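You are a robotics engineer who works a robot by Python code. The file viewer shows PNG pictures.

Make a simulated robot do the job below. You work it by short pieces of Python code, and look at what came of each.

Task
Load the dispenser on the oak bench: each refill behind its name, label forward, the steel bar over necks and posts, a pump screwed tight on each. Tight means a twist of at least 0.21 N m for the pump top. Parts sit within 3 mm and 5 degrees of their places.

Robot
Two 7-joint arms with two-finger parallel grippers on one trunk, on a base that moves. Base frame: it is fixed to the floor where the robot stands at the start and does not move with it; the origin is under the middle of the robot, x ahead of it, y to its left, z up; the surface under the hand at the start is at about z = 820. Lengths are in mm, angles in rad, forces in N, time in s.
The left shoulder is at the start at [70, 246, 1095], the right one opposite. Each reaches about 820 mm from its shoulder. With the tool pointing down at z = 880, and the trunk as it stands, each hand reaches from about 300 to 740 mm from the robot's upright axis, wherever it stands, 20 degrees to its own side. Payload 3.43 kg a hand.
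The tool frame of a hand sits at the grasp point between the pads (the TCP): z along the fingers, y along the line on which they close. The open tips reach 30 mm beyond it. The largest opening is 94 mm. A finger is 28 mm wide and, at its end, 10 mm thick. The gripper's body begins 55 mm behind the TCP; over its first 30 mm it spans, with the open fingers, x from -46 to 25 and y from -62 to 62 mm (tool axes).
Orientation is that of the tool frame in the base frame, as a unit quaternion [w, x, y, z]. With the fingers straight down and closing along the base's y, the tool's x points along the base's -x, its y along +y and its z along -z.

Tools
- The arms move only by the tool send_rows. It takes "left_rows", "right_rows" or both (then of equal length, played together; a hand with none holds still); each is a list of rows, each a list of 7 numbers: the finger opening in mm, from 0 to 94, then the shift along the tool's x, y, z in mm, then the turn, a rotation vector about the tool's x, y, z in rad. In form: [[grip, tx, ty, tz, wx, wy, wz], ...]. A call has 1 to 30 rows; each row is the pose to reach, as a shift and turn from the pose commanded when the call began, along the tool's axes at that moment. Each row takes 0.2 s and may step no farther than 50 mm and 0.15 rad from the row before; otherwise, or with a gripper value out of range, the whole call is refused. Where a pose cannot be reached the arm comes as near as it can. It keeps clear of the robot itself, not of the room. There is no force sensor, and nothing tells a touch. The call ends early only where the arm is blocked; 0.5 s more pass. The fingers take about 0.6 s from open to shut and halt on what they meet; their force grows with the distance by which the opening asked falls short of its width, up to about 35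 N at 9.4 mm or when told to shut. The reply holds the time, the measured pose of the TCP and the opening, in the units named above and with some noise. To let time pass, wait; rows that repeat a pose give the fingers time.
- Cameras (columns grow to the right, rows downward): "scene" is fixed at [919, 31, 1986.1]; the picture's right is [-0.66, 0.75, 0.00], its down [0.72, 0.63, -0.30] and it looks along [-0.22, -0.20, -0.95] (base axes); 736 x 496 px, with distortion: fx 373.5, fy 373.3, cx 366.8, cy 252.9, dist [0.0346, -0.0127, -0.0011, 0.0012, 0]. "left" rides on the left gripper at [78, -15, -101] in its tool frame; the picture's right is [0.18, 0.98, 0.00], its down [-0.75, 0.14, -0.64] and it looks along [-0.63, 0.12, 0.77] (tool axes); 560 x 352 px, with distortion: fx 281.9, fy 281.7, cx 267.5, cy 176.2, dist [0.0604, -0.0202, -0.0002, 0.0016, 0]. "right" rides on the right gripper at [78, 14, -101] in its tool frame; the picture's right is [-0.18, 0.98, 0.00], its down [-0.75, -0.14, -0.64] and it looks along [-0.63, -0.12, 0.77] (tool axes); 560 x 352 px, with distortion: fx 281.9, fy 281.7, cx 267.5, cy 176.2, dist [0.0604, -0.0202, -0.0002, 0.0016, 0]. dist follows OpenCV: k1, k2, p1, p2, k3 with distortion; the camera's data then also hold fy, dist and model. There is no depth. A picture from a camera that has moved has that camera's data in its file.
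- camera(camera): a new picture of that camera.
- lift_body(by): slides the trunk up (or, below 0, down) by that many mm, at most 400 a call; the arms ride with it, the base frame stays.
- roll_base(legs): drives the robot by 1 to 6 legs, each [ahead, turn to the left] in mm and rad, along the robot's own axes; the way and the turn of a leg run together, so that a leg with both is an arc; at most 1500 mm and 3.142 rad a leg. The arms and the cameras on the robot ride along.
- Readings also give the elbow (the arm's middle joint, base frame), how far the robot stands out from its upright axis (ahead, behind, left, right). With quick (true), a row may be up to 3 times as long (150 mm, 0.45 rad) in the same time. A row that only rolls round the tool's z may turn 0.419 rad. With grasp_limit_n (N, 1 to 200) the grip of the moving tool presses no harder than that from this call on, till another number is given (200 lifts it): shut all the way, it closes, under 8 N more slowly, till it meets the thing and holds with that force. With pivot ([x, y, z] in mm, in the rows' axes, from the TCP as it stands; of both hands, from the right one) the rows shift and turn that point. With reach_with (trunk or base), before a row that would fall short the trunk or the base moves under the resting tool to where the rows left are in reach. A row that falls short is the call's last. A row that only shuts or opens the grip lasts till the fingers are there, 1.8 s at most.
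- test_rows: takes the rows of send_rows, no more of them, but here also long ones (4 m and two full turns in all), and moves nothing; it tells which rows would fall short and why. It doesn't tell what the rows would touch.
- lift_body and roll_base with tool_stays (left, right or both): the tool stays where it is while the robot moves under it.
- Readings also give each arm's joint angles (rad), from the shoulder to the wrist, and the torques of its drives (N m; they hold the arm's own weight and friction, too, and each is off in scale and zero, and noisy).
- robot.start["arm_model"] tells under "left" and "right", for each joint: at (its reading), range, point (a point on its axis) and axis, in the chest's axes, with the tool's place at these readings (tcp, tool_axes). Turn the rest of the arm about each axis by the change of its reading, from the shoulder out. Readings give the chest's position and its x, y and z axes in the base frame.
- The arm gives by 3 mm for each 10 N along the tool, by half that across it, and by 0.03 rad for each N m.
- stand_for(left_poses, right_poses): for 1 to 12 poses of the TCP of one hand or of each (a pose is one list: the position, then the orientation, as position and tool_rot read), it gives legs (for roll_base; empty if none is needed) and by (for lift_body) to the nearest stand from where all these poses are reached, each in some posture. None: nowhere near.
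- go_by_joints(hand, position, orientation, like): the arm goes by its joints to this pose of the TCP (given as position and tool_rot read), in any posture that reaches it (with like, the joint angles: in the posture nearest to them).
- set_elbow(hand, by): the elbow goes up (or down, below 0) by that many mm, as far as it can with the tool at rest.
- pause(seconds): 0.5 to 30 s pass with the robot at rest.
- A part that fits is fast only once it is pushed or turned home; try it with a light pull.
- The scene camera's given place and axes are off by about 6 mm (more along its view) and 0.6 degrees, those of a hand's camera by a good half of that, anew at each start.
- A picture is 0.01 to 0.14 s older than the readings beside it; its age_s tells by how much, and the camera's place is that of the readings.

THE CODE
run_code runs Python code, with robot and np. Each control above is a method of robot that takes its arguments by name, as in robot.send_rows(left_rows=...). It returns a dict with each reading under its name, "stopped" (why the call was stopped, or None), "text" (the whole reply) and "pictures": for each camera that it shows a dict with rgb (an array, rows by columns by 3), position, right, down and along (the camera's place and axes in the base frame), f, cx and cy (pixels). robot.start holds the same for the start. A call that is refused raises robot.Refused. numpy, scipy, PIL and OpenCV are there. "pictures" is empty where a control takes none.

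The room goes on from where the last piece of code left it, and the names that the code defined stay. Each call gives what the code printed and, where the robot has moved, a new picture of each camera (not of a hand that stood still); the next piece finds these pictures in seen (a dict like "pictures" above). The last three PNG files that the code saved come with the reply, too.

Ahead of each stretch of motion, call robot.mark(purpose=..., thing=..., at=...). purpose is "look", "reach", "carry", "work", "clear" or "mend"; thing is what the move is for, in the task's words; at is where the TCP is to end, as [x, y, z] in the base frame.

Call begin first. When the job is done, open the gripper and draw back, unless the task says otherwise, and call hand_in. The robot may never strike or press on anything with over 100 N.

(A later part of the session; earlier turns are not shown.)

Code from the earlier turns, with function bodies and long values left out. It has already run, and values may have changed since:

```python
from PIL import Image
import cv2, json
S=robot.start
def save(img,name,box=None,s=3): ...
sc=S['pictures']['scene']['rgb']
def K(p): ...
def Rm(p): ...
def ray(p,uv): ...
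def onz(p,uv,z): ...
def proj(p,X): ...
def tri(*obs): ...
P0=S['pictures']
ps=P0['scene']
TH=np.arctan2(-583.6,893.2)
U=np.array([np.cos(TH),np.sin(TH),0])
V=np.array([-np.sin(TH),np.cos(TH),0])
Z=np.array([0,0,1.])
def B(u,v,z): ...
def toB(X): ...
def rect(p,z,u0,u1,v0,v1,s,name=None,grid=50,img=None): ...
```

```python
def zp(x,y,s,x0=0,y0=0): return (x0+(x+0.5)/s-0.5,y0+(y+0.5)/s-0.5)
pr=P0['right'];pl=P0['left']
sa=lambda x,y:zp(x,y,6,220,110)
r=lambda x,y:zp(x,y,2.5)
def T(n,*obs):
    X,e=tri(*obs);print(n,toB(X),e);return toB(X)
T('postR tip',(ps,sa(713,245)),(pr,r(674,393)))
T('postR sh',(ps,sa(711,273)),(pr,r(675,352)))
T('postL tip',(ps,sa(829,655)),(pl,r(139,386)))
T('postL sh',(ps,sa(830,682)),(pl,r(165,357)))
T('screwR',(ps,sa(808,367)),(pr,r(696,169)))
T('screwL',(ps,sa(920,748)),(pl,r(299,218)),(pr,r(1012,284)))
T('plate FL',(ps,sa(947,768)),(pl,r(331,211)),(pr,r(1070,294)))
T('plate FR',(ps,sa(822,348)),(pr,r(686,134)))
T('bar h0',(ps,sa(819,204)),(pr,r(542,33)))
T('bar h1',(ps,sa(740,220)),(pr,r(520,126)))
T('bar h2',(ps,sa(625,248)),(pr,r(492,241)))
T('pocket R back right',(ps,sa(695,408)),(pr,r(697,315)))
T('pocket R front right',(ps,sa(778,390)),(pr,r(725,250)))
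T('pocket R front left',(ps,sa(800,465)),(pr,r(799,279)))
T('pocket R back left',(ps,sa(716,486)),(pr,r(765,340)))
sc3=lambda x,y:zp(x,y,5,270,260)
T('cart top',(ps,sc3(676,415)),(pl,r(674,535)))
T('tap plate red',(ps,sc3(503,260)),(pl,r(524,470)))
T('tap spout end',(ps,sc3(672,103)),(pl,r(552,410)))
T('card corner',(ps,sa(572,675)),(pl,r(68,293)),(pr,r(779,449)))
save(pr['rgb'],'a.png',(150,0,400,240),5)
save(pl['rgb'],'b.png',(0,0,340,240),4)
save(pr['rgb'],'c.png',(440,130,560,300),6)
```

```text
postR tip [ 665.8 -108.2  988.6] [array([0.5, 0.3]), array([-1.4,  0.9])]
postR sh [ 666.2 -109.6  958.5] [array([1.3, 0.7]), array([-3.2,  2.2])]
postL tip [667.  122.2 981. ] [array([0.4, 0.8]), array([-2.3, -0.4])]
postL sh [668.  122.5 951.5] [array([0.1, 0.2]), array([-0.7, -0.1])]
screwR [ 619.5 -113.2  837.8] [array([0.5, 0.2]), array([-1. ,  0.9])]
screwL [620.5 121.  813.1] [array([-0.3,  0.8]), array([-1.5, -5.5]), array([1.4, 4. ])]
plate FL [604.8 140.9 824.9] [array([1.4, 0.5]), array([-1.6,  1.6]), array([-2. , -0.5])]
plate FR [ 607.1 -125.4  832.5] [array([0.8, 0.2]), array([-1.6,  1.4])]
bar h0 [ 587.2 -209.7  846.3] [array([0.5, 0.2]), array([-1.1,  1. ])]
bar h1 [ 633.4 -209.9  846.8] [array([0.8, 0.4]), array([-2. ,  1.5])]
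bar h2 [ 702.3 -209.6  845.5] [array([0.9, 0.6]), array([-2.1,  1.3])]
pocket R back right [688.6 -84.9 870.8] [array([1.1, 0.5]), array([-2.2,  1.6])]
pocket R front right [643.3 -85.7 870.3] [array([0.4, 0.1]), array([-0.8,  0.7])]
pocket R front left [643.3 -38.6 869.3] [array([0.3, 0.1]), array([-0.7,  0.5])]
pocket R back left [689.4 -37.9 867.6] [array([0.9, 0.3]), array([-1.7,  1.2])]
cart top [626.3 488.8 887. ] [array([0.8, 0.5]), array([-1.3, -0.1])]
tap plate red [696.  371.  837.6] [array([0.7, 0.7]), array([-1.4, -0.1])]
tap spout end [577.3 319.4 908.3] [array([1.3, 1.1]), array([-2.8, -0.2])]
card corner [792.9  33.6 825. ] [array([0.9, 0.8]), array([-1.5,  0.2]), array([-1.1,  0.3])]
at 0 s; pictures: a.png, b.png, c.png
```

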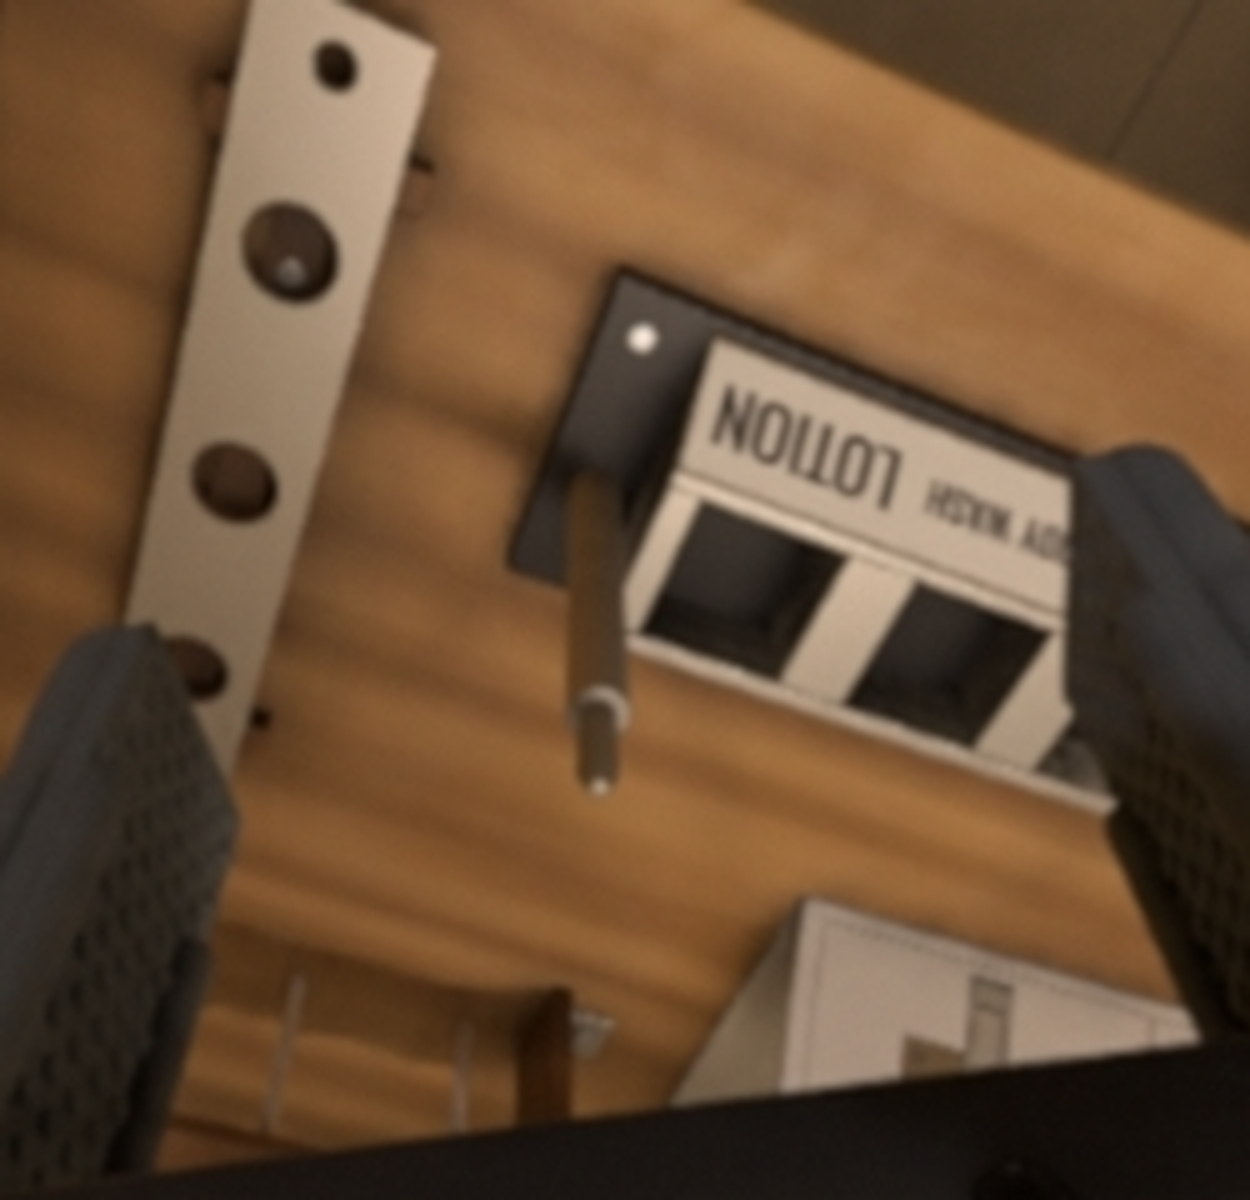

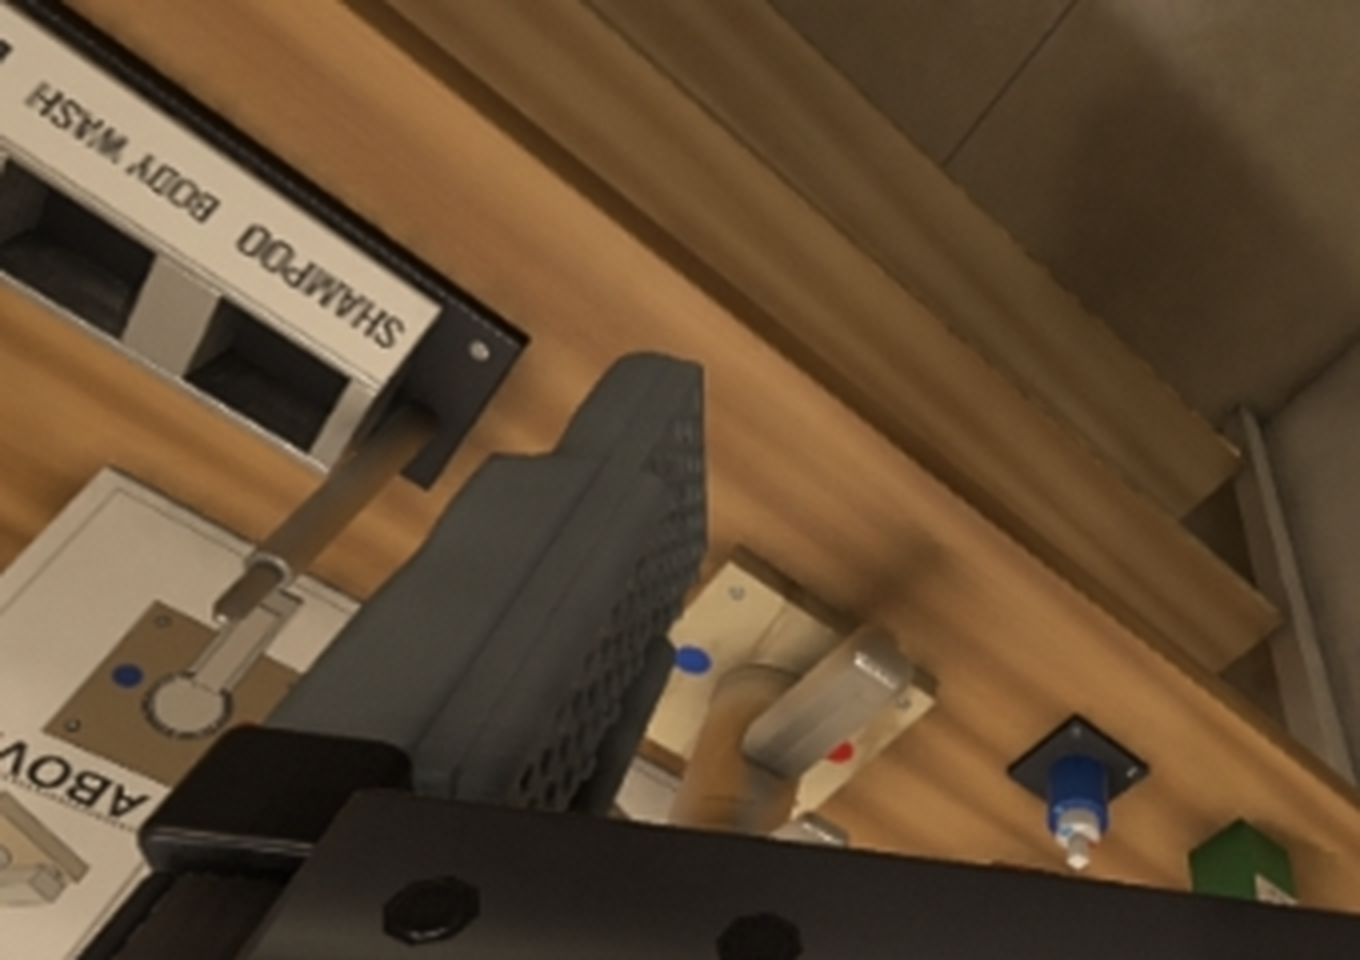

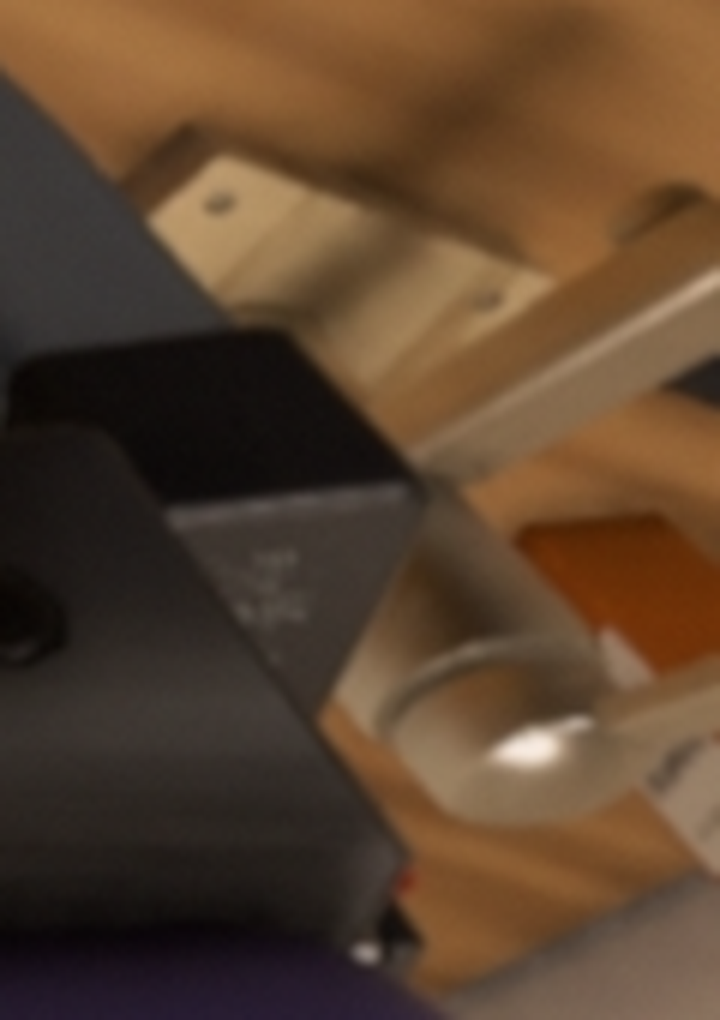

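```python
from scipy.spatial.transform import Rotation as Rot
from scipy.optimize import least_squares
AM=S['arm_model']
def fk(h,q,full=False):
    m=AM[h];R=np.eye(3);t=np.zeros(3);pts=[]
    for i in range(7):
        a=np.array(m['axis'][i]);a=a/np.linalg.norm(a);p=np.array(m['point'][i])
        pts.append(R@p+t)
        Ri=Rot.from_rotvec(a*(q[i]-m['at'][i])).as_matrix()
        t=R@(p-Ri@p)+t;R=R@Ri
    P=R@np.array(m['tcp'])+t;Rt=R@np.array(m['tool_axes']).T
    return (P,Rt,pts) if full else (P,Rt)
def Rz(a): return Rot.from_rotvec([0,0,a]).as_matrix()
RD=np.diag([-1.,1,-1])
def Rtool(yaw,tilt=0): # yaw in bench frame (0: camera on the -u side), tilt about tool y
    return Rz(TH+yaw)@RD@Rot.from_rotvec([0,tilt,0]).as_matrix()
def ik(h,P,R,q0,w=0.5):
    rg=np.array(AM[h]['range'])
    def f(q):
        p,r=fk(h,q)
        return np.r_[p-P,300*Rot.from_matrix(r@R.T).as_rotvec(),w*(q-q0)]
    s=least_squares(f,np.clip(q0,rg[:,0]+.051,rg[:,1]-.051),bounds=(rg[:,0]+.05,rg[:,1]-.05))
    return s.x,np.linalg.norm(s.fun[:6])
def chest(stand,P,R):
    u,v,hd,zc=stand
    C=B(u,v,zc);Rc=Rz(TH+hd)
    return Rc.T@(P-C),Rc.T@R
# shelves under the bench, from the left picture
for uv in [zp(1240,457,4),zp(1280,617,4),zp(1243,405,4)]:
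    d=ray(pl,uv);o=pl['position'];db=toB(d);ob=toB(o)
    print([np.round(ob+db*(v-ob[1])/db[1]) for v in (740,760,778)])
# wall
for uv in [zp(1165,705,2),zp(915,803,2)]: print('wall foot',toB(onz(ps,uv,0)))
for uv in [(463,437),(297,490),(232,154),(363.5,125.5)]: print(toB(onz(ps,uv,820)))
for uv in [(258,143),(262,163),(267,183)]: print([toB(onz(ps,uv,z)) for z in (950,1000,1030)])
for uv in [zp(157,538,6,220,110),zp(297,1065,6,230,180),zp(335,1105,6,230,180),zp(705,995,6,230,180)]: print('card',[toB(onz(ps,uv,z)) for z in (820,950,1000,1050)])
for h in ('left','right'):
    m=AM[h];pt=np.array(m['point']);print(np.linalg.norm(pt[3]-pt[1]),np.linalg.norm(pt[5]-pt[3]))
    q=np.array(m['at']);ds=[]
    for e in np.linspace(0.035,2.5,12):
        q[3]=e;ds.append(np.linalg.norm(fk(h,q,True)[2][5]-pt[1]))
    print(np.array(ds))
```

```text
[array([610., 740., 123.]), array([621., 760.,  82.]), array([631., 778.,  44.])]
[array([608., 740., 440.]), array([619., 760., 409.]), array([629., 778., 382.])]
[array([590., 740.,  19.]), array([600., 760., -26.]), array([609., 778., -67.])]
wall foot [-326.6  732.8    0. ]
wall foot [362.1 788.8   0. ]
[539.4 773.4 820. ]
[1016.9  776.9  820. ]
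[1019.8 -301.8  820. ]
[ 539.4 -293.6  820. ]
[array([ 904. , -227.3,  950. ]), array([ 896.7, -190.8, 1000. ]), array([ 892.3, -168.9, 1030. ])]
[array([ 905.3, -153.4,  950. ]), array([ 897.9, -120.5, 1000. ]), array([ 893.4, -100.7, 1030. ])]
[array([903.5, -81. , 950. ]), array([ 896.2,  -51.6, 1000. ]), array([ 891.8,  -34. , 1030. ])]
card [array([1003.9, -115.8,  820. ]), array([975.8, -43.9, 950. ]), array([ 965. ,  -16.3, 1000. ]), array([ 954.3,   11.3, 1050. ])]
card [array([996.9, 424.6, 820. ]), array([969.6, 436.2, 950. ]), array([ 959.1,  440.6, 1000. ]), array([ 948.7,  445.1, 1050. ])]
card [array([982.4, 448.4, 820. ]), array([956.8, 457.4, 950. ]), array([ 946.9,  460.8, 1000. ]), array([ 937. ,  464.2, 1050. ])]
card [array([791.8, 445.9, 820. ]), array([787.4, 455.1, 950. ]), array([ 785.7,  458.7, 1000. ]), array([ 784. ,  462.2, 1050. ])]
291.0704382104098 335.7674195034414
[625.  626.5 620.2 606.1 584.5 555.7 519.9 477.7 429.5 376.1 318.2 256.6]
290.99199301699 335.72520012653206
[624.8 626.4 620.1 606.  584.5 555.6 519.8 477.6 429.5 376.1 318.2 256.6]
at 0 s; pictures: none, as the robot has not moved
```

```python
np.set_printoptions(precision=2,suppress=True,linewidth=160)
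qL0=np.array(S['left_joint angles']);qR0=np.array(S['right_joint angles'])
rng=np.random.default_rng(0)
def sols(h,stand,P,R,n=12):
    p,r=chest(stand,P,R);rg=np.array(AM[h]['range']);out=[]
    for k in range(n):
        q0=rng.uniform(rg[:,0],rg[:,1]) if k else (qL0 if h=='left' else qR0)
        q,e=ik(h,p,r,q0,0.05)
        if e<2: out.append(q)
    return out
def follow(h,stand,poses,q,show=True,n=6):
    p0,r0=fk(h,q);res=[]
    for name,P,R in poses:
        p,r=chest(stand,P,R);rv=Rot.from_matrix(r@r0.T).as_rotvec()
        for s in np.linspace(0,1,n+1)[1:]:
            q,e=ik(h,p0+(p-p0)*s,Rot.from_rotvec(rv*s).as_matrix()@r0,q,1.0)
        p0,r0=p,r
        pts=fk(h,q,True)[2];el=toB(B(stand[0],stand[1],stand[3])+Rz(TH+stand[2])@pts[3])
        if show: print('%-14s'%name,q,'err %.1f'%e,'elbow',np.round(el))
    return q
d=np.radians
st=(260,165,d(3),1255)
for yaw in (90,-90):
    print('left yaw',yaw)
    follow('left',st,[('mid',B(560,480,1150),Rtool(d(yaw/2))),('green',B(600,620,950),Rtool(d(yaw))),('up',B(600,620,1120),Rtool(d(yaw))),('p1',B(666,76,1060),Rtool(d(yaw))),('p3',B(666,-62,1060),Rtool(d(yaw))),('p3',B(666,-62,950),Rtool(d(yaw))),('orange',B(727,537,950),Rtool(d(yaw+33))),('purple',B(706,700,950),Rtool(d(yaw-25)))],qL0)
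print('right')
follow('right',st,[('park',B(500,-200,1200),Rtool(0)),('bar',B(702,-210,870),Rtool(0)),('bar up',B(702,-210,1050),Rtool(0)),('bar put',B(666,7,1050),Rtool(d(90))),('bar put',B(666,7,980),Rtool(d(90))),('pump',B(897,-52,1000),Rtool(0)),('pump',B(897,-52,1150),Rtool(0)),('pump',B(897,-191,1000),Rtool(0)),('pump',B(897,-191,1150),Rtool(0)),('neck',B(666,7,1000),Rtool(0))],qR0)
```

```text
left yaw 90
mid            [ 2.45  1.59  1.03  2.46  1.02  2.25 -2.31] err 1.2 elbow [ 326.  706. 1260.]
green          [ 2.34  1.82  0.55  2.08  0.76  1.71 -1.77] err 0.0 elbow [ 278.  697. 1197.]
up             [ 2.34  1.78  1.04  2.14  0.71  2.34 -2.09] err 0.0 elbow [ 287.  702. 1220.]
p1             [ 1.77  0.    1.38  1.56  1.27  1.66 -0.6 ] err 0.0 elbow [ 603.  401. 1306.]
p3             [ 1.55 -0.35  1.57  1.14  0.97  1.83 -0.71] err 30.6 elbow [ 585.  301. 1251.]
p3             [ 1.23 -0.35  1.57  1.09  0.68  1.77 -0.72] err 33.9 elbow [ 570.  300. 1167.]
orange         [ 1.19  1.19  1.7   1.77  0.89  1.65 -0.96] err 0.0 elbow [ 430.  679. 1209.]
purple         [ 1.23  1.38  1.64  1.51  1.06  1.56 -2.38] err 0.0 elbow [ 382.  697. 1229.]
left yaw -90
mid            [ 2.82  0.74  0.41  2.46  1.57  1.21 -2.95] err 130.5 elbow [ 404.  606. 1456.]
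green          [ 2.39  0.2  -0.51  2.08  0.72 -0.43 -2.59] err 0.0 elbow [ 524.  497. 1443.]
up             [ 2.77 -0.12 -0.69  2.14  0.7  -0.97 -2.3 ] err 0.0 elbow [ 444.  406. 1517.]
p1             [ 2.43 -0.35  0.8   1.56 -0.11 -1.03 -0.28] err 0.0 elbow [ 512.  305. 1441.]
p3             [ 1.55 -0.35  1.57  1.14 -1.01 -1.83  0.45] err 30.5 elbow [ 585.  301. 1251.]
p3             [ 1.23 -0.35  1.57  1.09 -1.37 -1.77  0.37] err 33.8 elbow [ 570.  300. 1167.]
orange         [ 1.21  1.19  1.68  1.77 -1.25 -1.65  0.03] err 0.0 elbow [ 431.  679. 1210.]
purple         [ 1.13  1.38  1.76  1.51 -1.17 -1.58 -1.46] err 0.0 elbow [ 381.  697. 1224.]
right
park           [ 2.92 -0.35 -1.01  2.4   0.81 -1.28 -0.86] err 68.2 elbow [ 416.    3. 1525.]
bar            [ 2.05  0.07 -0.38  1.83  1.03 -0.45 -0.96] err 0.0 elbow [ 613.  -96. 1363.]
bar up         [ 2.49 -0.18 -0.57  2.02  0.94 -0.87 -0.67] err 0.0 elbow [ 534.  -31. 1469.]
bar put        [ 2.8  -0.3   0.11  2.22  0.63 -0.68 -1.51] err 0.0 elbow [ 459.   19. 1504.]
bar put        [ 2.56 -0.29  0.1   2.18  0.61 -0.45 -1.62] err 0.0 elbow [ 515.   18. 1470.]
pump           [ 2.01 -0.26 -0.41  1.13  0.9  -1.17  0.09] err 0.0 elbow [ 607.    1. 1350.]
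pump           [ 2.27 -0.25 -0.4   1.12  0.92 -1.5   0.25] err 0.0 elbow [ 574.   -4. 1416.]
pump           [ 1.96 -0.   -0.49  1.05  0.86 -1.2  -0.11] err 0.0 elbow [ 621.  -76. 1342.]
pump           [ 2.22 -0.01 -0.51  1.03  0.87 -1.52  0.05] err 0.0 elbow [ 589.  -75. 1409.]
neck           [ 2.63 -0.35  0.09  2.19  0.75 -0.54 -0.11] err 0.0 elbow [ 495.   33. 1478.]
at 0 s; pictures: none, as the robot has not moved
```

```python
for st in [(260,90,d(0),1200),(260,60,d(0),1200)]:
    print(st)
    yaw=90
    follow('left',st,[('mid',B(560,480,1150),Rtool(d(yaw/2))),('green',B(600,620,950),Rtool(d(yaw))),('up',B(600,620,1120),Rtool(d(yaw))),('p1',B(666,76,1060),Rtool(d(yaw))),('p3',B(666,-62,1060),Rtool(d(yaw))),('p3',B(666,-62,950),Rtool(d(yaw))),('orange',B(727,537,950),Rtool(d(yaw+33))),('purple',B(706,700,950),Rtool(d(yaw-25))),('purple',B(706,700,1100),Rtool(d(yaw-25)))],qL0)
    print('right')
    follow('right',st,[('park',B(520,-280,1200),Rtool(0)),('bar',B(702,-210,870),Rtool(0)),('bar up',B(702,-210,1050),Rtool(0)),('bar put',B(666,7,1050),Rtool(d(90))),('bar put',B(666,7,980),Rtool(d(90))),('pump',B(897,-52,1000),Rtool(0)),('pump',B(897,-52,1150),Rtool(0)),('pump',B(897,-191,1000),Rtool(0)),('pump',B(897,-191,1150),Rtool(0)),('neck',B(666,76,1130),Rtool(0)),('neck',B(666,76,1000),Rtool(0))],qR0)
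save(sc,'a.png',(330,0,470,130),8)
save(sc,'b.png',(460,100,600,230),8)
```

```text
(260, 90, np.float64(0.0), 1200)
mid            [ 2.11  1.79  1.57  2.32  0.67  2.76 -2.95] err 0.0 elbow [ 301.  625. 1183.]
green          [ 2.33  2.03  0.85  1.97  0.58  2.07 -2.23] err 0.0 elbow [ 266.  606. 1112.]
up             [ 2.15  1.83  1.41  1.93  0.46  2.66 -2.58] err 0.0 elbow [ 294.  624. 1171.]
p1             [ 1.81  0.34  1.48  1.83  1.22  1.82 -0.67] err 0.0 elbow [ 605.  406. 1266.]
p3             [ 1.79 -0.13  1.5   1.36  1.23  1.84 -0.67] err 0.0 elbow [ 606.  268. 1261.]
p3             [ 1.59 -0.15  1.38  1.35  1.14  1.66 -0.57] err 0.0 elbow [ 612.  264. 1200.]
orange         [ 1.78  1.4   1.18  1.74  1.08  1.65 -1.15] err 0.0 elbow [ 407.  617. 1204.]
purple         [ 1.81  1.48  1.14  1.34  1.14  1.66 -2.65] err 0.0 elbow [ 385.  622. 1200.]
purple         [ 2.08  1.46  1.26  1.32  0.78  2.22 -2.95] err 0.0 elbow [ 387.  621. 1222.]
right
park           [ 2.92 -0.35 -0.95  2.15  0.88 -1.58 -0.64] err 79.4 elbow [ 409.  -79. 1469.]
bar            [ 2.22 -0.22 -0.28  1.95  1.03 -0.54 -0.7 ] err 0.0 elbow [ 573. -101. 1350.]
bar up         [ 2.7  -0.35 -0.35  2.04  0.88 -1.01 -0.35] err 0.0 elbow [ 472.  -66. 1438.]
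bar put        [ 2.91 -0.32  0.36  2.05  0.55 -0.91 -1.12] err 0.0 elbow [ 418.  -54. 1458.]
bar put        [ 2.72 -0.35  0.35  2.06  0.46 -0.68 -1.17] err 0.0 elbow [ 465.  -47. 1434.]
pump           [ 2.09 -0.3  -0.15  1.    0.69 -1.31  0.41] err 0.0 elbow [ 585.  -74. 1313.]
pump           [ 2.27 -0.25 -0.11  0.85  0.77 -1.71  0.61] err 0.0 elbow [ 564.  -88. 1359.]
pump           [ 2.11 -0.08 -0.24  1.06  0.63 -1.27  0.16] err 0.0 elbow [ 593. -141. 1323.]
pump           [ 2.3  -0.05 -0.22  0.93  0.7  -1.67  0.36] err 0.0 elbow [ 565. -148. 1371.]
neck           [ 2.92 -0.17  0.58  1.84  0.34 -1.2   0.92] err 0.0 elbow [ 417.  -92. 1470.]
neck           [ 2.69 -0.31  0.53  1.92  0.23 -0.79  0.79] err 0.0 elbow [ 472.  -53. 1432.]
(260, 60, np.float64(0.0), 1200)
mid            [ 1.74  1.85  1.9   2.27  0.8   2.6  -2.95] err 0.0 elbow [ 276.  592. 1201.]
green          [ 1.88  1.91  1.17  1.88  0.87  1.81 -2.14] err 0.0 elbow [ 267.  589. 1168.]
up             [ 1.77  1.83  1.72  1.83  0.65  2.48 -2.52] err 0.0 elbow [ 285.  594. 1195.]
p1             [ 1.62  0.44  1.66  1.91  0.97  2.05 -0.79] err 0.0 elbow [ 604.  404. 1217.]
p3             [ 1.63 -0.03  1.65  1.48  0.95  2.03 -0.74] err 0.0 elbow [ 618.  269. 1220.]
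p3             [ 1.43 -0.03  1.54  1.48  0.84  1.85 -0.65] err 0.0 elbow [ 615.  269. 1158.]
orange         [ 1.43  1.43  1.56  1.67  1.01  1.71 -1.27] err 0.0 elbow [ 399.  589. 1190.]
purple         [ 1.45  1.45  1.52  1.21  1.1   1.7  -2.77] err 0.0 elbow [ 393.  590. 1191.]
purple         [ 2.61  1.35  0.56  1.18  1.06  2.04 -2.95] err 0.0 elbow [ 392.  585. 1256.]
right
park           [ 2.92 -0.35 -0.88  2.14  0.9  -1.6  -0.57] err 100.2 elbow [ 411. -108. 1468.]
bar            [ 2.25 -0.24 -0.21  1.96  0.95 -0.5  -0.59] err 0.0 elbow [ 568. -122. 1355.]
bar up         [ 2.75 -0.35 -0.25  2.06  0.83 -0.99 -0.25] err 0.0 elbow [ 461.  -93. 1443.]
bar put        [ 2.89 -0.34  0.42  2.    0.52 -0.92 -1.02] err 0.0 elbow [ 422.  -79. 1454.]
bar put        [ 2.7  -0.35  0.42  2.    0.37 -0.7  -1.02] err 0.0 elbow [ 470.  -75. 1430.]
pump           [ 2.08 -0.31 -0.08  0.95  0.62 -1.33  0.5 ] err 0.0 elbow [ 586. -100. 1308.]
pump           [ 2.25 -0.26 -0.03  0.79  0.72 -1.74  0.7 ] err 0.0 elbow [ 567. -113. 1352.]
pump           [ 2.12 -0.09 -0.16  1.07  0.56 -1.25  0.24] err 0.0 elbow [ 591. -164. 1326.]
pump           [ 2.31 -0.06 -0.13  0.94  0.64 -1.66  0.43] err 0.0 elbow [ 563. -172. 1373.]
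neck           [ 2.92 -0.26  0.6   1.77  0.43 -1.23  0.93] err 0.0 elbow [ 415.  -95. 1463.]
neck           [ 2.66 -0.35  0.57  1.84  0.22 -0.83  0.87] err 0.0 elbow [ 476.  -71. 1424.]
at 0 s; pictures: a.png, b.png
```

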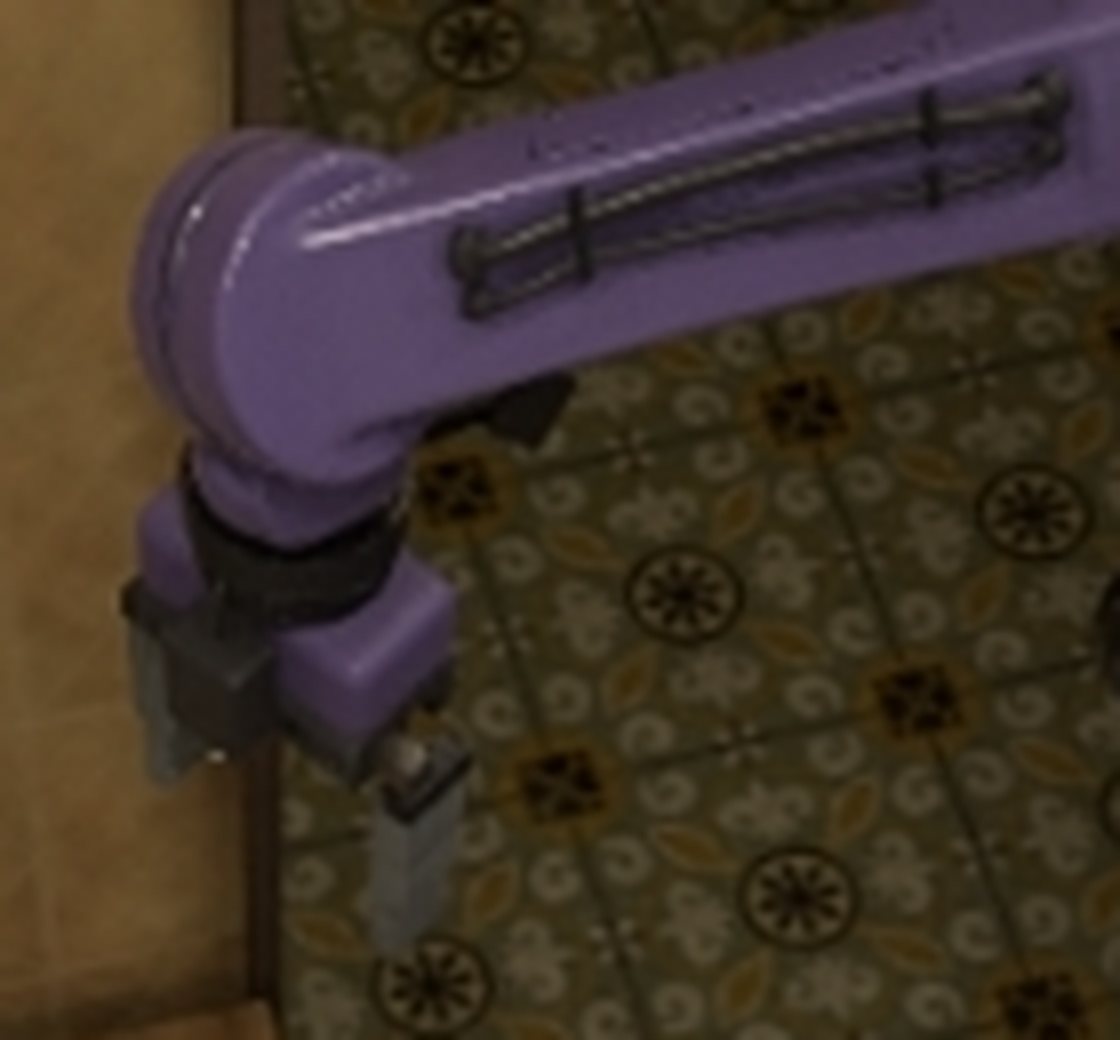

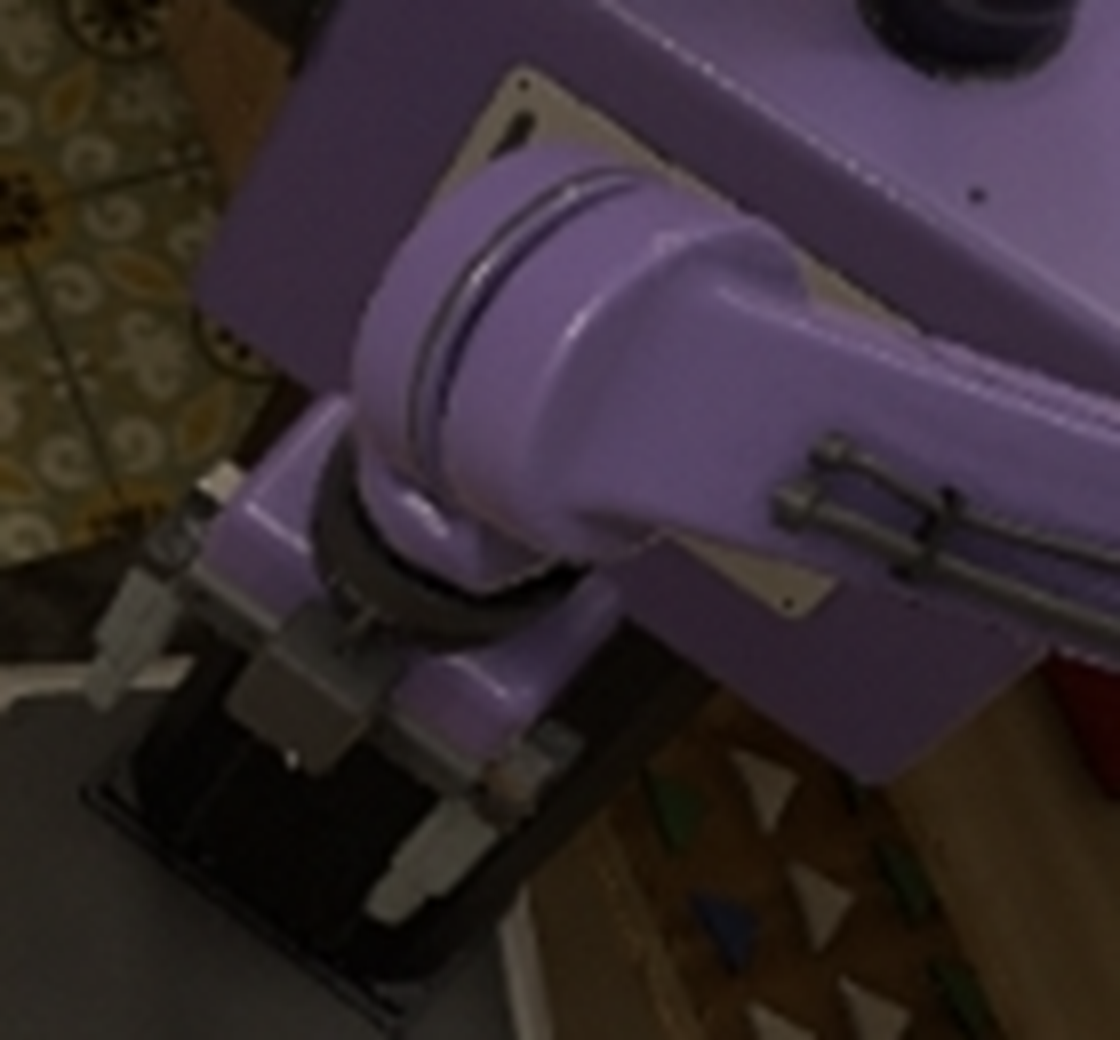

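```python
def q2R(q): return Rot.from_quat([q[1],q[2],q[3],q[0]]).as_matrix()
def R2q(R):
    x,y,z,w=Rot.from_matrix(R).as_quat();return [w,x,y,z]
LOG={}
def shot(cam,n=4,name=None):
    rs=[robot.camera(camera=cam) for _ in range(n)]
    ps_=[r_['pictures'][cam] for r_ in rs]
    p=dict(ps_[0]);p['rgb']=np.mean([x['rgb'] for x in ps_],0).round().astype('u1')
    for k in ('position','right','down','along'): p[k]=np.mean([x[k] for x in ps_],0)
    for h in ('left','right'):
        if h+'_position' in rs[0]:
            p[h+'P']=np.mean([x[h+'_position'] for x in rs],0)
            p[h+'R']=Rot.from_matrix([q2R(x[h+'_tool_rot']) for x in rs]).mean().as_matrix()
            p[h+'G']=np.mean([x[h+'_grip_width'] for x in rs])
    p['cam']=cam;p['rs']=[{k:v for k,v in x.items() if k!='pictures'} for x in rs]
    if name: LOG[name]=p
    return p
a=shot('left',6,'L0');b=shot('right',6,'R0');c=shot('scene',6,'S0')
print(a['rs'][0]['text'])
for x in a['rs']: print(x.get('left_position'),x.get('left_tool_rot'),x.get('left_joint torques'))
print(a['position'],a['right'],b['position'])
save(c['rgb'],'a.png',(220,110,420,290),6)
save(c['rgb'],'b.png',(350,345,450,445),10)
```

```text
taken
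None None None
None None None
None None None
None None None
None None None
None None None
[ 346.7  -18.6 1301.6] [-0.18  0.98  0.  ] [ 317.5 -421.5 1239.9]
at 0 s; pictures: a.png, b.png
```

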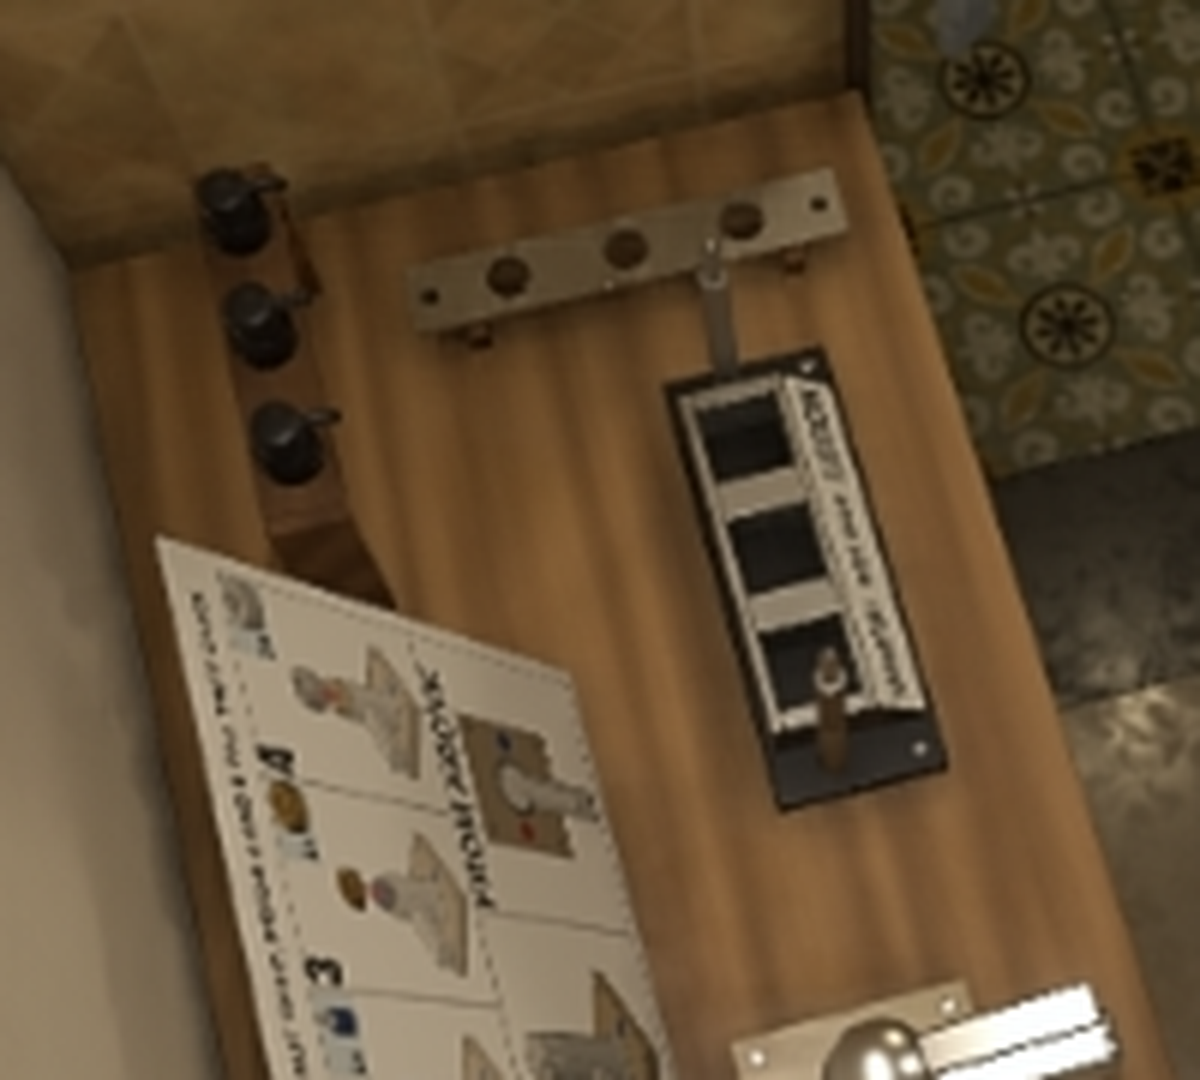

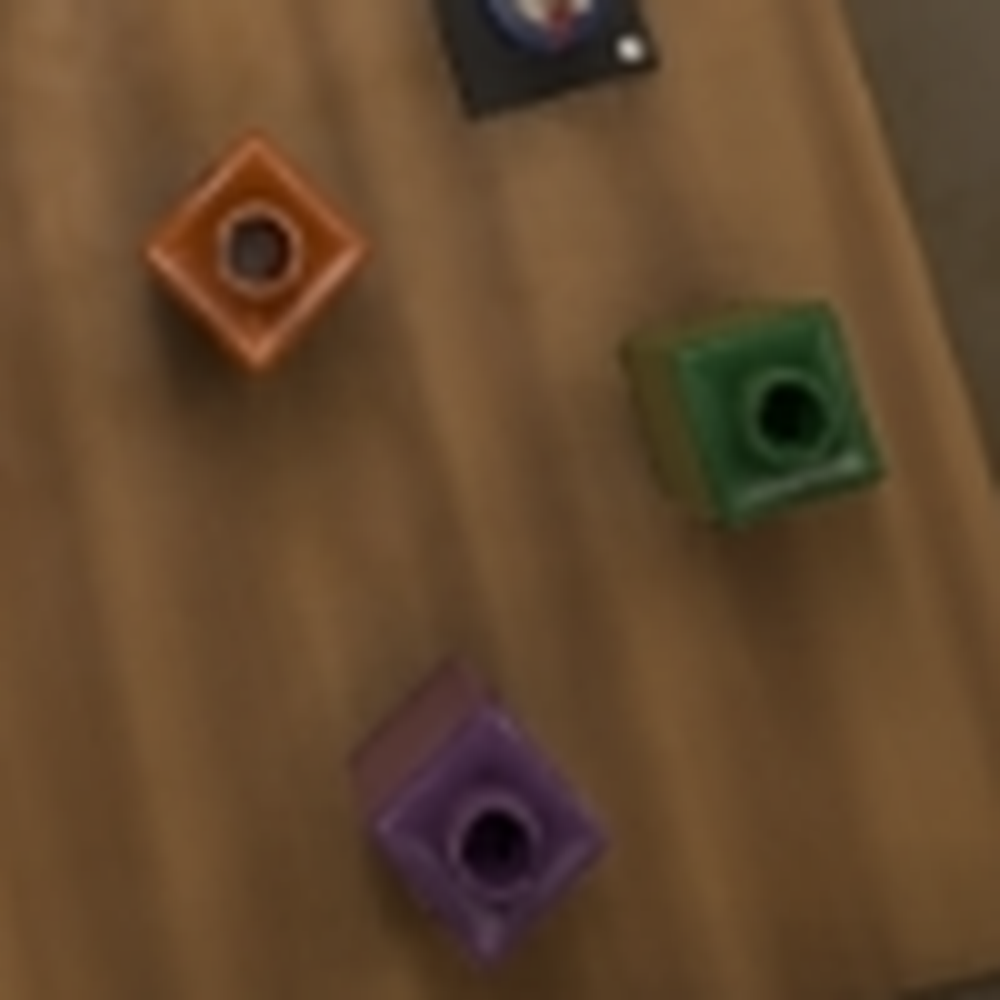

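```python
CMD={};GRIP={'left':94.,'right':94.};LAST={};HIST=[]
def note(r_):
    global LAST
    LAST={k:v for k,v in r_.items() if k!='pictures'};HIST.append(LAST);return r_
def meas(h,r_=None):
    r_=r_ or LAST
    return np.array(r_[h+'_position'],float),q2R(r_[h+'_tool_rot'])
def sync(h=None):
    for k in ([h] if h else ['left','right']): CMD[k]=meas(k)
note(S);sync()
def yawof(R):
    x=-R[:,0];return np.arctan2(x@V,x@U)
def status(h=None):
    for k in ([h] if h else ['left','right']):
        P,R=meas(k);e=Rot.from_matrix(R@CMD[k][1].T).as_rotvec()
        print(k,'t',LAST['time_s'],'uvz',toB(P),'yaw %.1f'%np.degrees(yawof(R)),'zax',np.round(np.degrees(toB(R[:,2])[:2]),2),'dP',toB(P-CMD[k][0]),'dR(deg)',np.degrees(toB(e)),'grip',LAST[k+'_grip_width'])
        print('   q',LAST[k+'_joint angles'],'tau',LAST[k+'_joint torques'],'elbow',np.round(toB(LAST[k+'_elbow'])))
    if LAST.get('stopped'): print('STOPPED',LAST['stopped'])
def dense(h,wps,rc=40):
    """wps: list of (P,R or None,grip or None); corners rounded with radius rc; returns dense P, rotvec (world, from the start), grip"""
    P0_,R0_=CMD[h];pts=[np.r_[P0_,0,0,0,GRIP[h]]]
    for w in wps:
        P,R,g=(list(w)+[None,None])[:3]
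        rv=pts[-1][3:6] if R is None else Rot.from_matrix(R@R0_.T).as_rotvec()
        if np.linalg.norm(rv)>1e-6:
            alt=rv*(1-2*np.pi/np.linalg.norm(rv))
            if np.linalg.norm(alt-pts[-1][3:6])<np.linalg.norm(rv-pts[-1][3:6]): rv=alt
        pts.append(np.r_[P,rv,pts[-1][6] if g is None else g])
    pts=np.array(pts);out=[pts[0]]
    L=lambda a,b:max(np.linalg.norm(a[:3]-b[:3]),300*np.linalg.norm(a[3:6]-b[3:6]),1e-6)
    for i in range(1,len(pts)-1):
        a,b,c=pts[i-1],pts[i],pts[i+1]
        r_=rc[i-1] if np.ndim(rc) else rc
        A=b+(a-b)*min(r_/L(a,b),1 if i==1 else .5);C=b+(c-b)*min(r_/L(b,c),1 if i==len(pts)-2 else .5)
        for s in np.linspace(0,1,13): out.append((1-s)**2*A+2*s*(1-s)*b+s*s*C)
    out.append(pts[-1]);return np.array(out)
def mkrows(h,wps,v=40,w=0.125,rc=40,n=None,ease=True):
    D=dense(h,wps,rc);dd=np.diff(D,axis=0)
    c=np.r_[0,np.cumsum(np.maximum(np.maximum(np.linalg.norm(dd[:,:3],axis=1)/v,np.linalg.norm(dd[:,3:6],axis=1)/w),1e-9))]
    tot=c[-1]
    if n is None: n=int(np.ceil(tot+(1.5 if ease and tot>0.5 else 0)))
    n=max(n,1);sp=np.ones(n)
    if ease and n>=3:
        sp[0]=0.55;sp[-1]=0.35
        if n>=4: sp[-2]=0.75
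    s=np.cumsum(sp)/sp.sum()*tot
    X=np.stack([np.interp(s,c,D[:,k]) for k in range(7)],1);X[-1]=D[-1]
    P0_,R0_=CMD[h]
    return [[float(np.clip(x[6],0,94))]+list(map(float,R0_.T@(x[:3]-P0_)))+list(map(float,R0_.T@x[3:6])) for x in X]
def commit(h,rows):
    P0_,R0_=CMD[h];x=np.array(rows[-1])
    CMD[h]=(P0_+R0_@x[1:4],R0_@Rot.from_rotvec(x[4:7]).as_matrix());GRIP[h]=x[0]
def send(h,rows,**kw):
    r_=note(robot.send_rows(**{h+'_rows':rows},**kw));commit(h,rows)
    if r_['stopped']: print('STOPPED:',r_['stopped'],'\n',r_['text'])
    return r_
def go(h,wps,v=40,w=0.125,rc=40,n=None,quiet=False,**kw):
    rows=mkrows(h,wps,v,w,rc,n);r_=send(h,rows,**kw)
    if not quiet: status(h)
    return r_
def test(h,wps,**kw):
    rows=mkrows(h,wps,**kw);r_=robot.test_rows(**{h+'_rows':rows});print(len(rows),'rows:',r_['text']);return r_
def mark(p,t,P): robot.mark(purpose=p,thing=t,at=[float(round(x,1)) for x in P])
test('right',[(np.array([530,-295,1095.]),RD)])
for k in ('left','right'): print(k,CMD[k])
```

```text
7 rows: every row is in reach
left (array([ 424. ,   -2.1, 1201.6]), array([[-1.,  0.,  0.],
       [ 0.,  1.,  0.],
       [ 0.,  0., -1.]]))
right (array([ 394.4, -435.8, 1139. ]), array([[-1.,  0.,  0.],
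       [ 0.,  1.,  0.],
       [ 0.,  0., -1.]]))
at 0 s; pictures: scene
```

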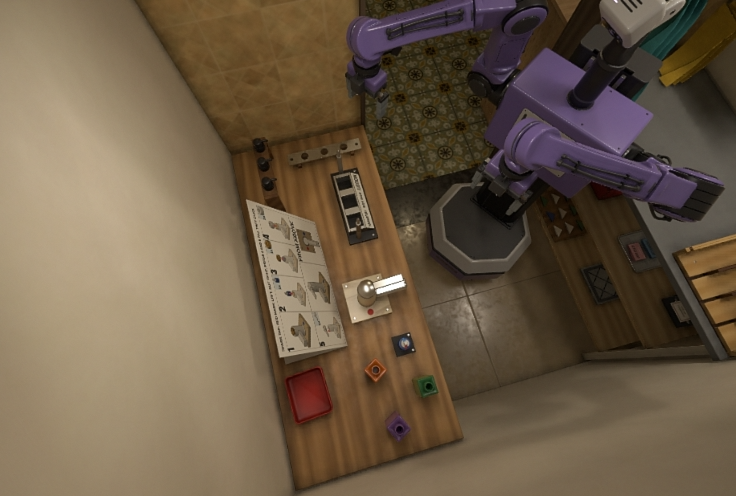

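```python
mark('reach','steel bar',[525,-280,1085])
go('right',[(np.array([525,-280,1085.]),RD)])
R1=shot('right',4,'R1')
mark('reach','steel bar',[525,-280,1235])
note(robot.lift_body(by=150));print(LAST['text']);sync()
R2=shot('right',4,'R2');L2=shot('left',4,'L2')
save(R1['rgb'],'a.png',None,2.5);save(R2['rgb'],'b.png',None,2.5)
print(R1['position'],R2['position'])
```

```text
right t 2.0 uvz [ 590.4    51.65 1082.8 ] yaw 33.2 zax [-0.1  -0.06] dP [-2.26 -1.12 -2.2 ] dR(deg) [-0.06  0.1   0.  ] grip 94.1
   q [2.737, -0.23, -0.307, 1.55, 0.78, -1.513, 0.133] tau [13.21, 1.03, -2.91, -5.81, -0.09, 0.08, -0.03] elbow [ 275.  -45. 1345.]
time_s: 4.4
left_position: [424.6, -2.6, 1350.8]
left_tool_rot: [0.0, 0.0, 1.0, 0.0]
left_grip_width: 93.9
left_joint angles: [2.457, 0.213, 1.321, 1.351, 1.665, 2.161, -2.794]
left_joint torques: [12.49, 4.65, 4.86, -6.1, 0.19, 0.05, -0.02]
left_elbow: [257.9, 277.3, 1462.1]
right_position: [523.0, -278.9, 1232.6]
right_tool_rot: [0.0, 0.0, 1.0, 0.001]
right_grip_width: 94.1
right_joint angles: [2.74, -0.22, -0.298, 1.548, 0.766, -1.511, 0.141]
right_joint torques: [13.21, 0.98, -2.91, -6.23, -0.12, -0.13, 0.07]
right_elbow: [208.5, -192.2, 1496.5]
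trunk travel left (down, up): [-825.0, 15.0]
robot x, y, heading: [-0.2, 3.1, -0.008]
stands out: [570.0, 272.0, 351.0, 341.0]
chest position: [0.4, 0.4, 1244.4]
chest axes: [[1.0, 0.0, -0.0004], [0.0, 1.0, 0.0], [0.0004, 0.0, 1.0]]
[ 445.7 -265.4 1183.1] [ 447.6 -264.3 1333.3]
at 4 s; pictures: scene, right, left, a.png, b.png
```

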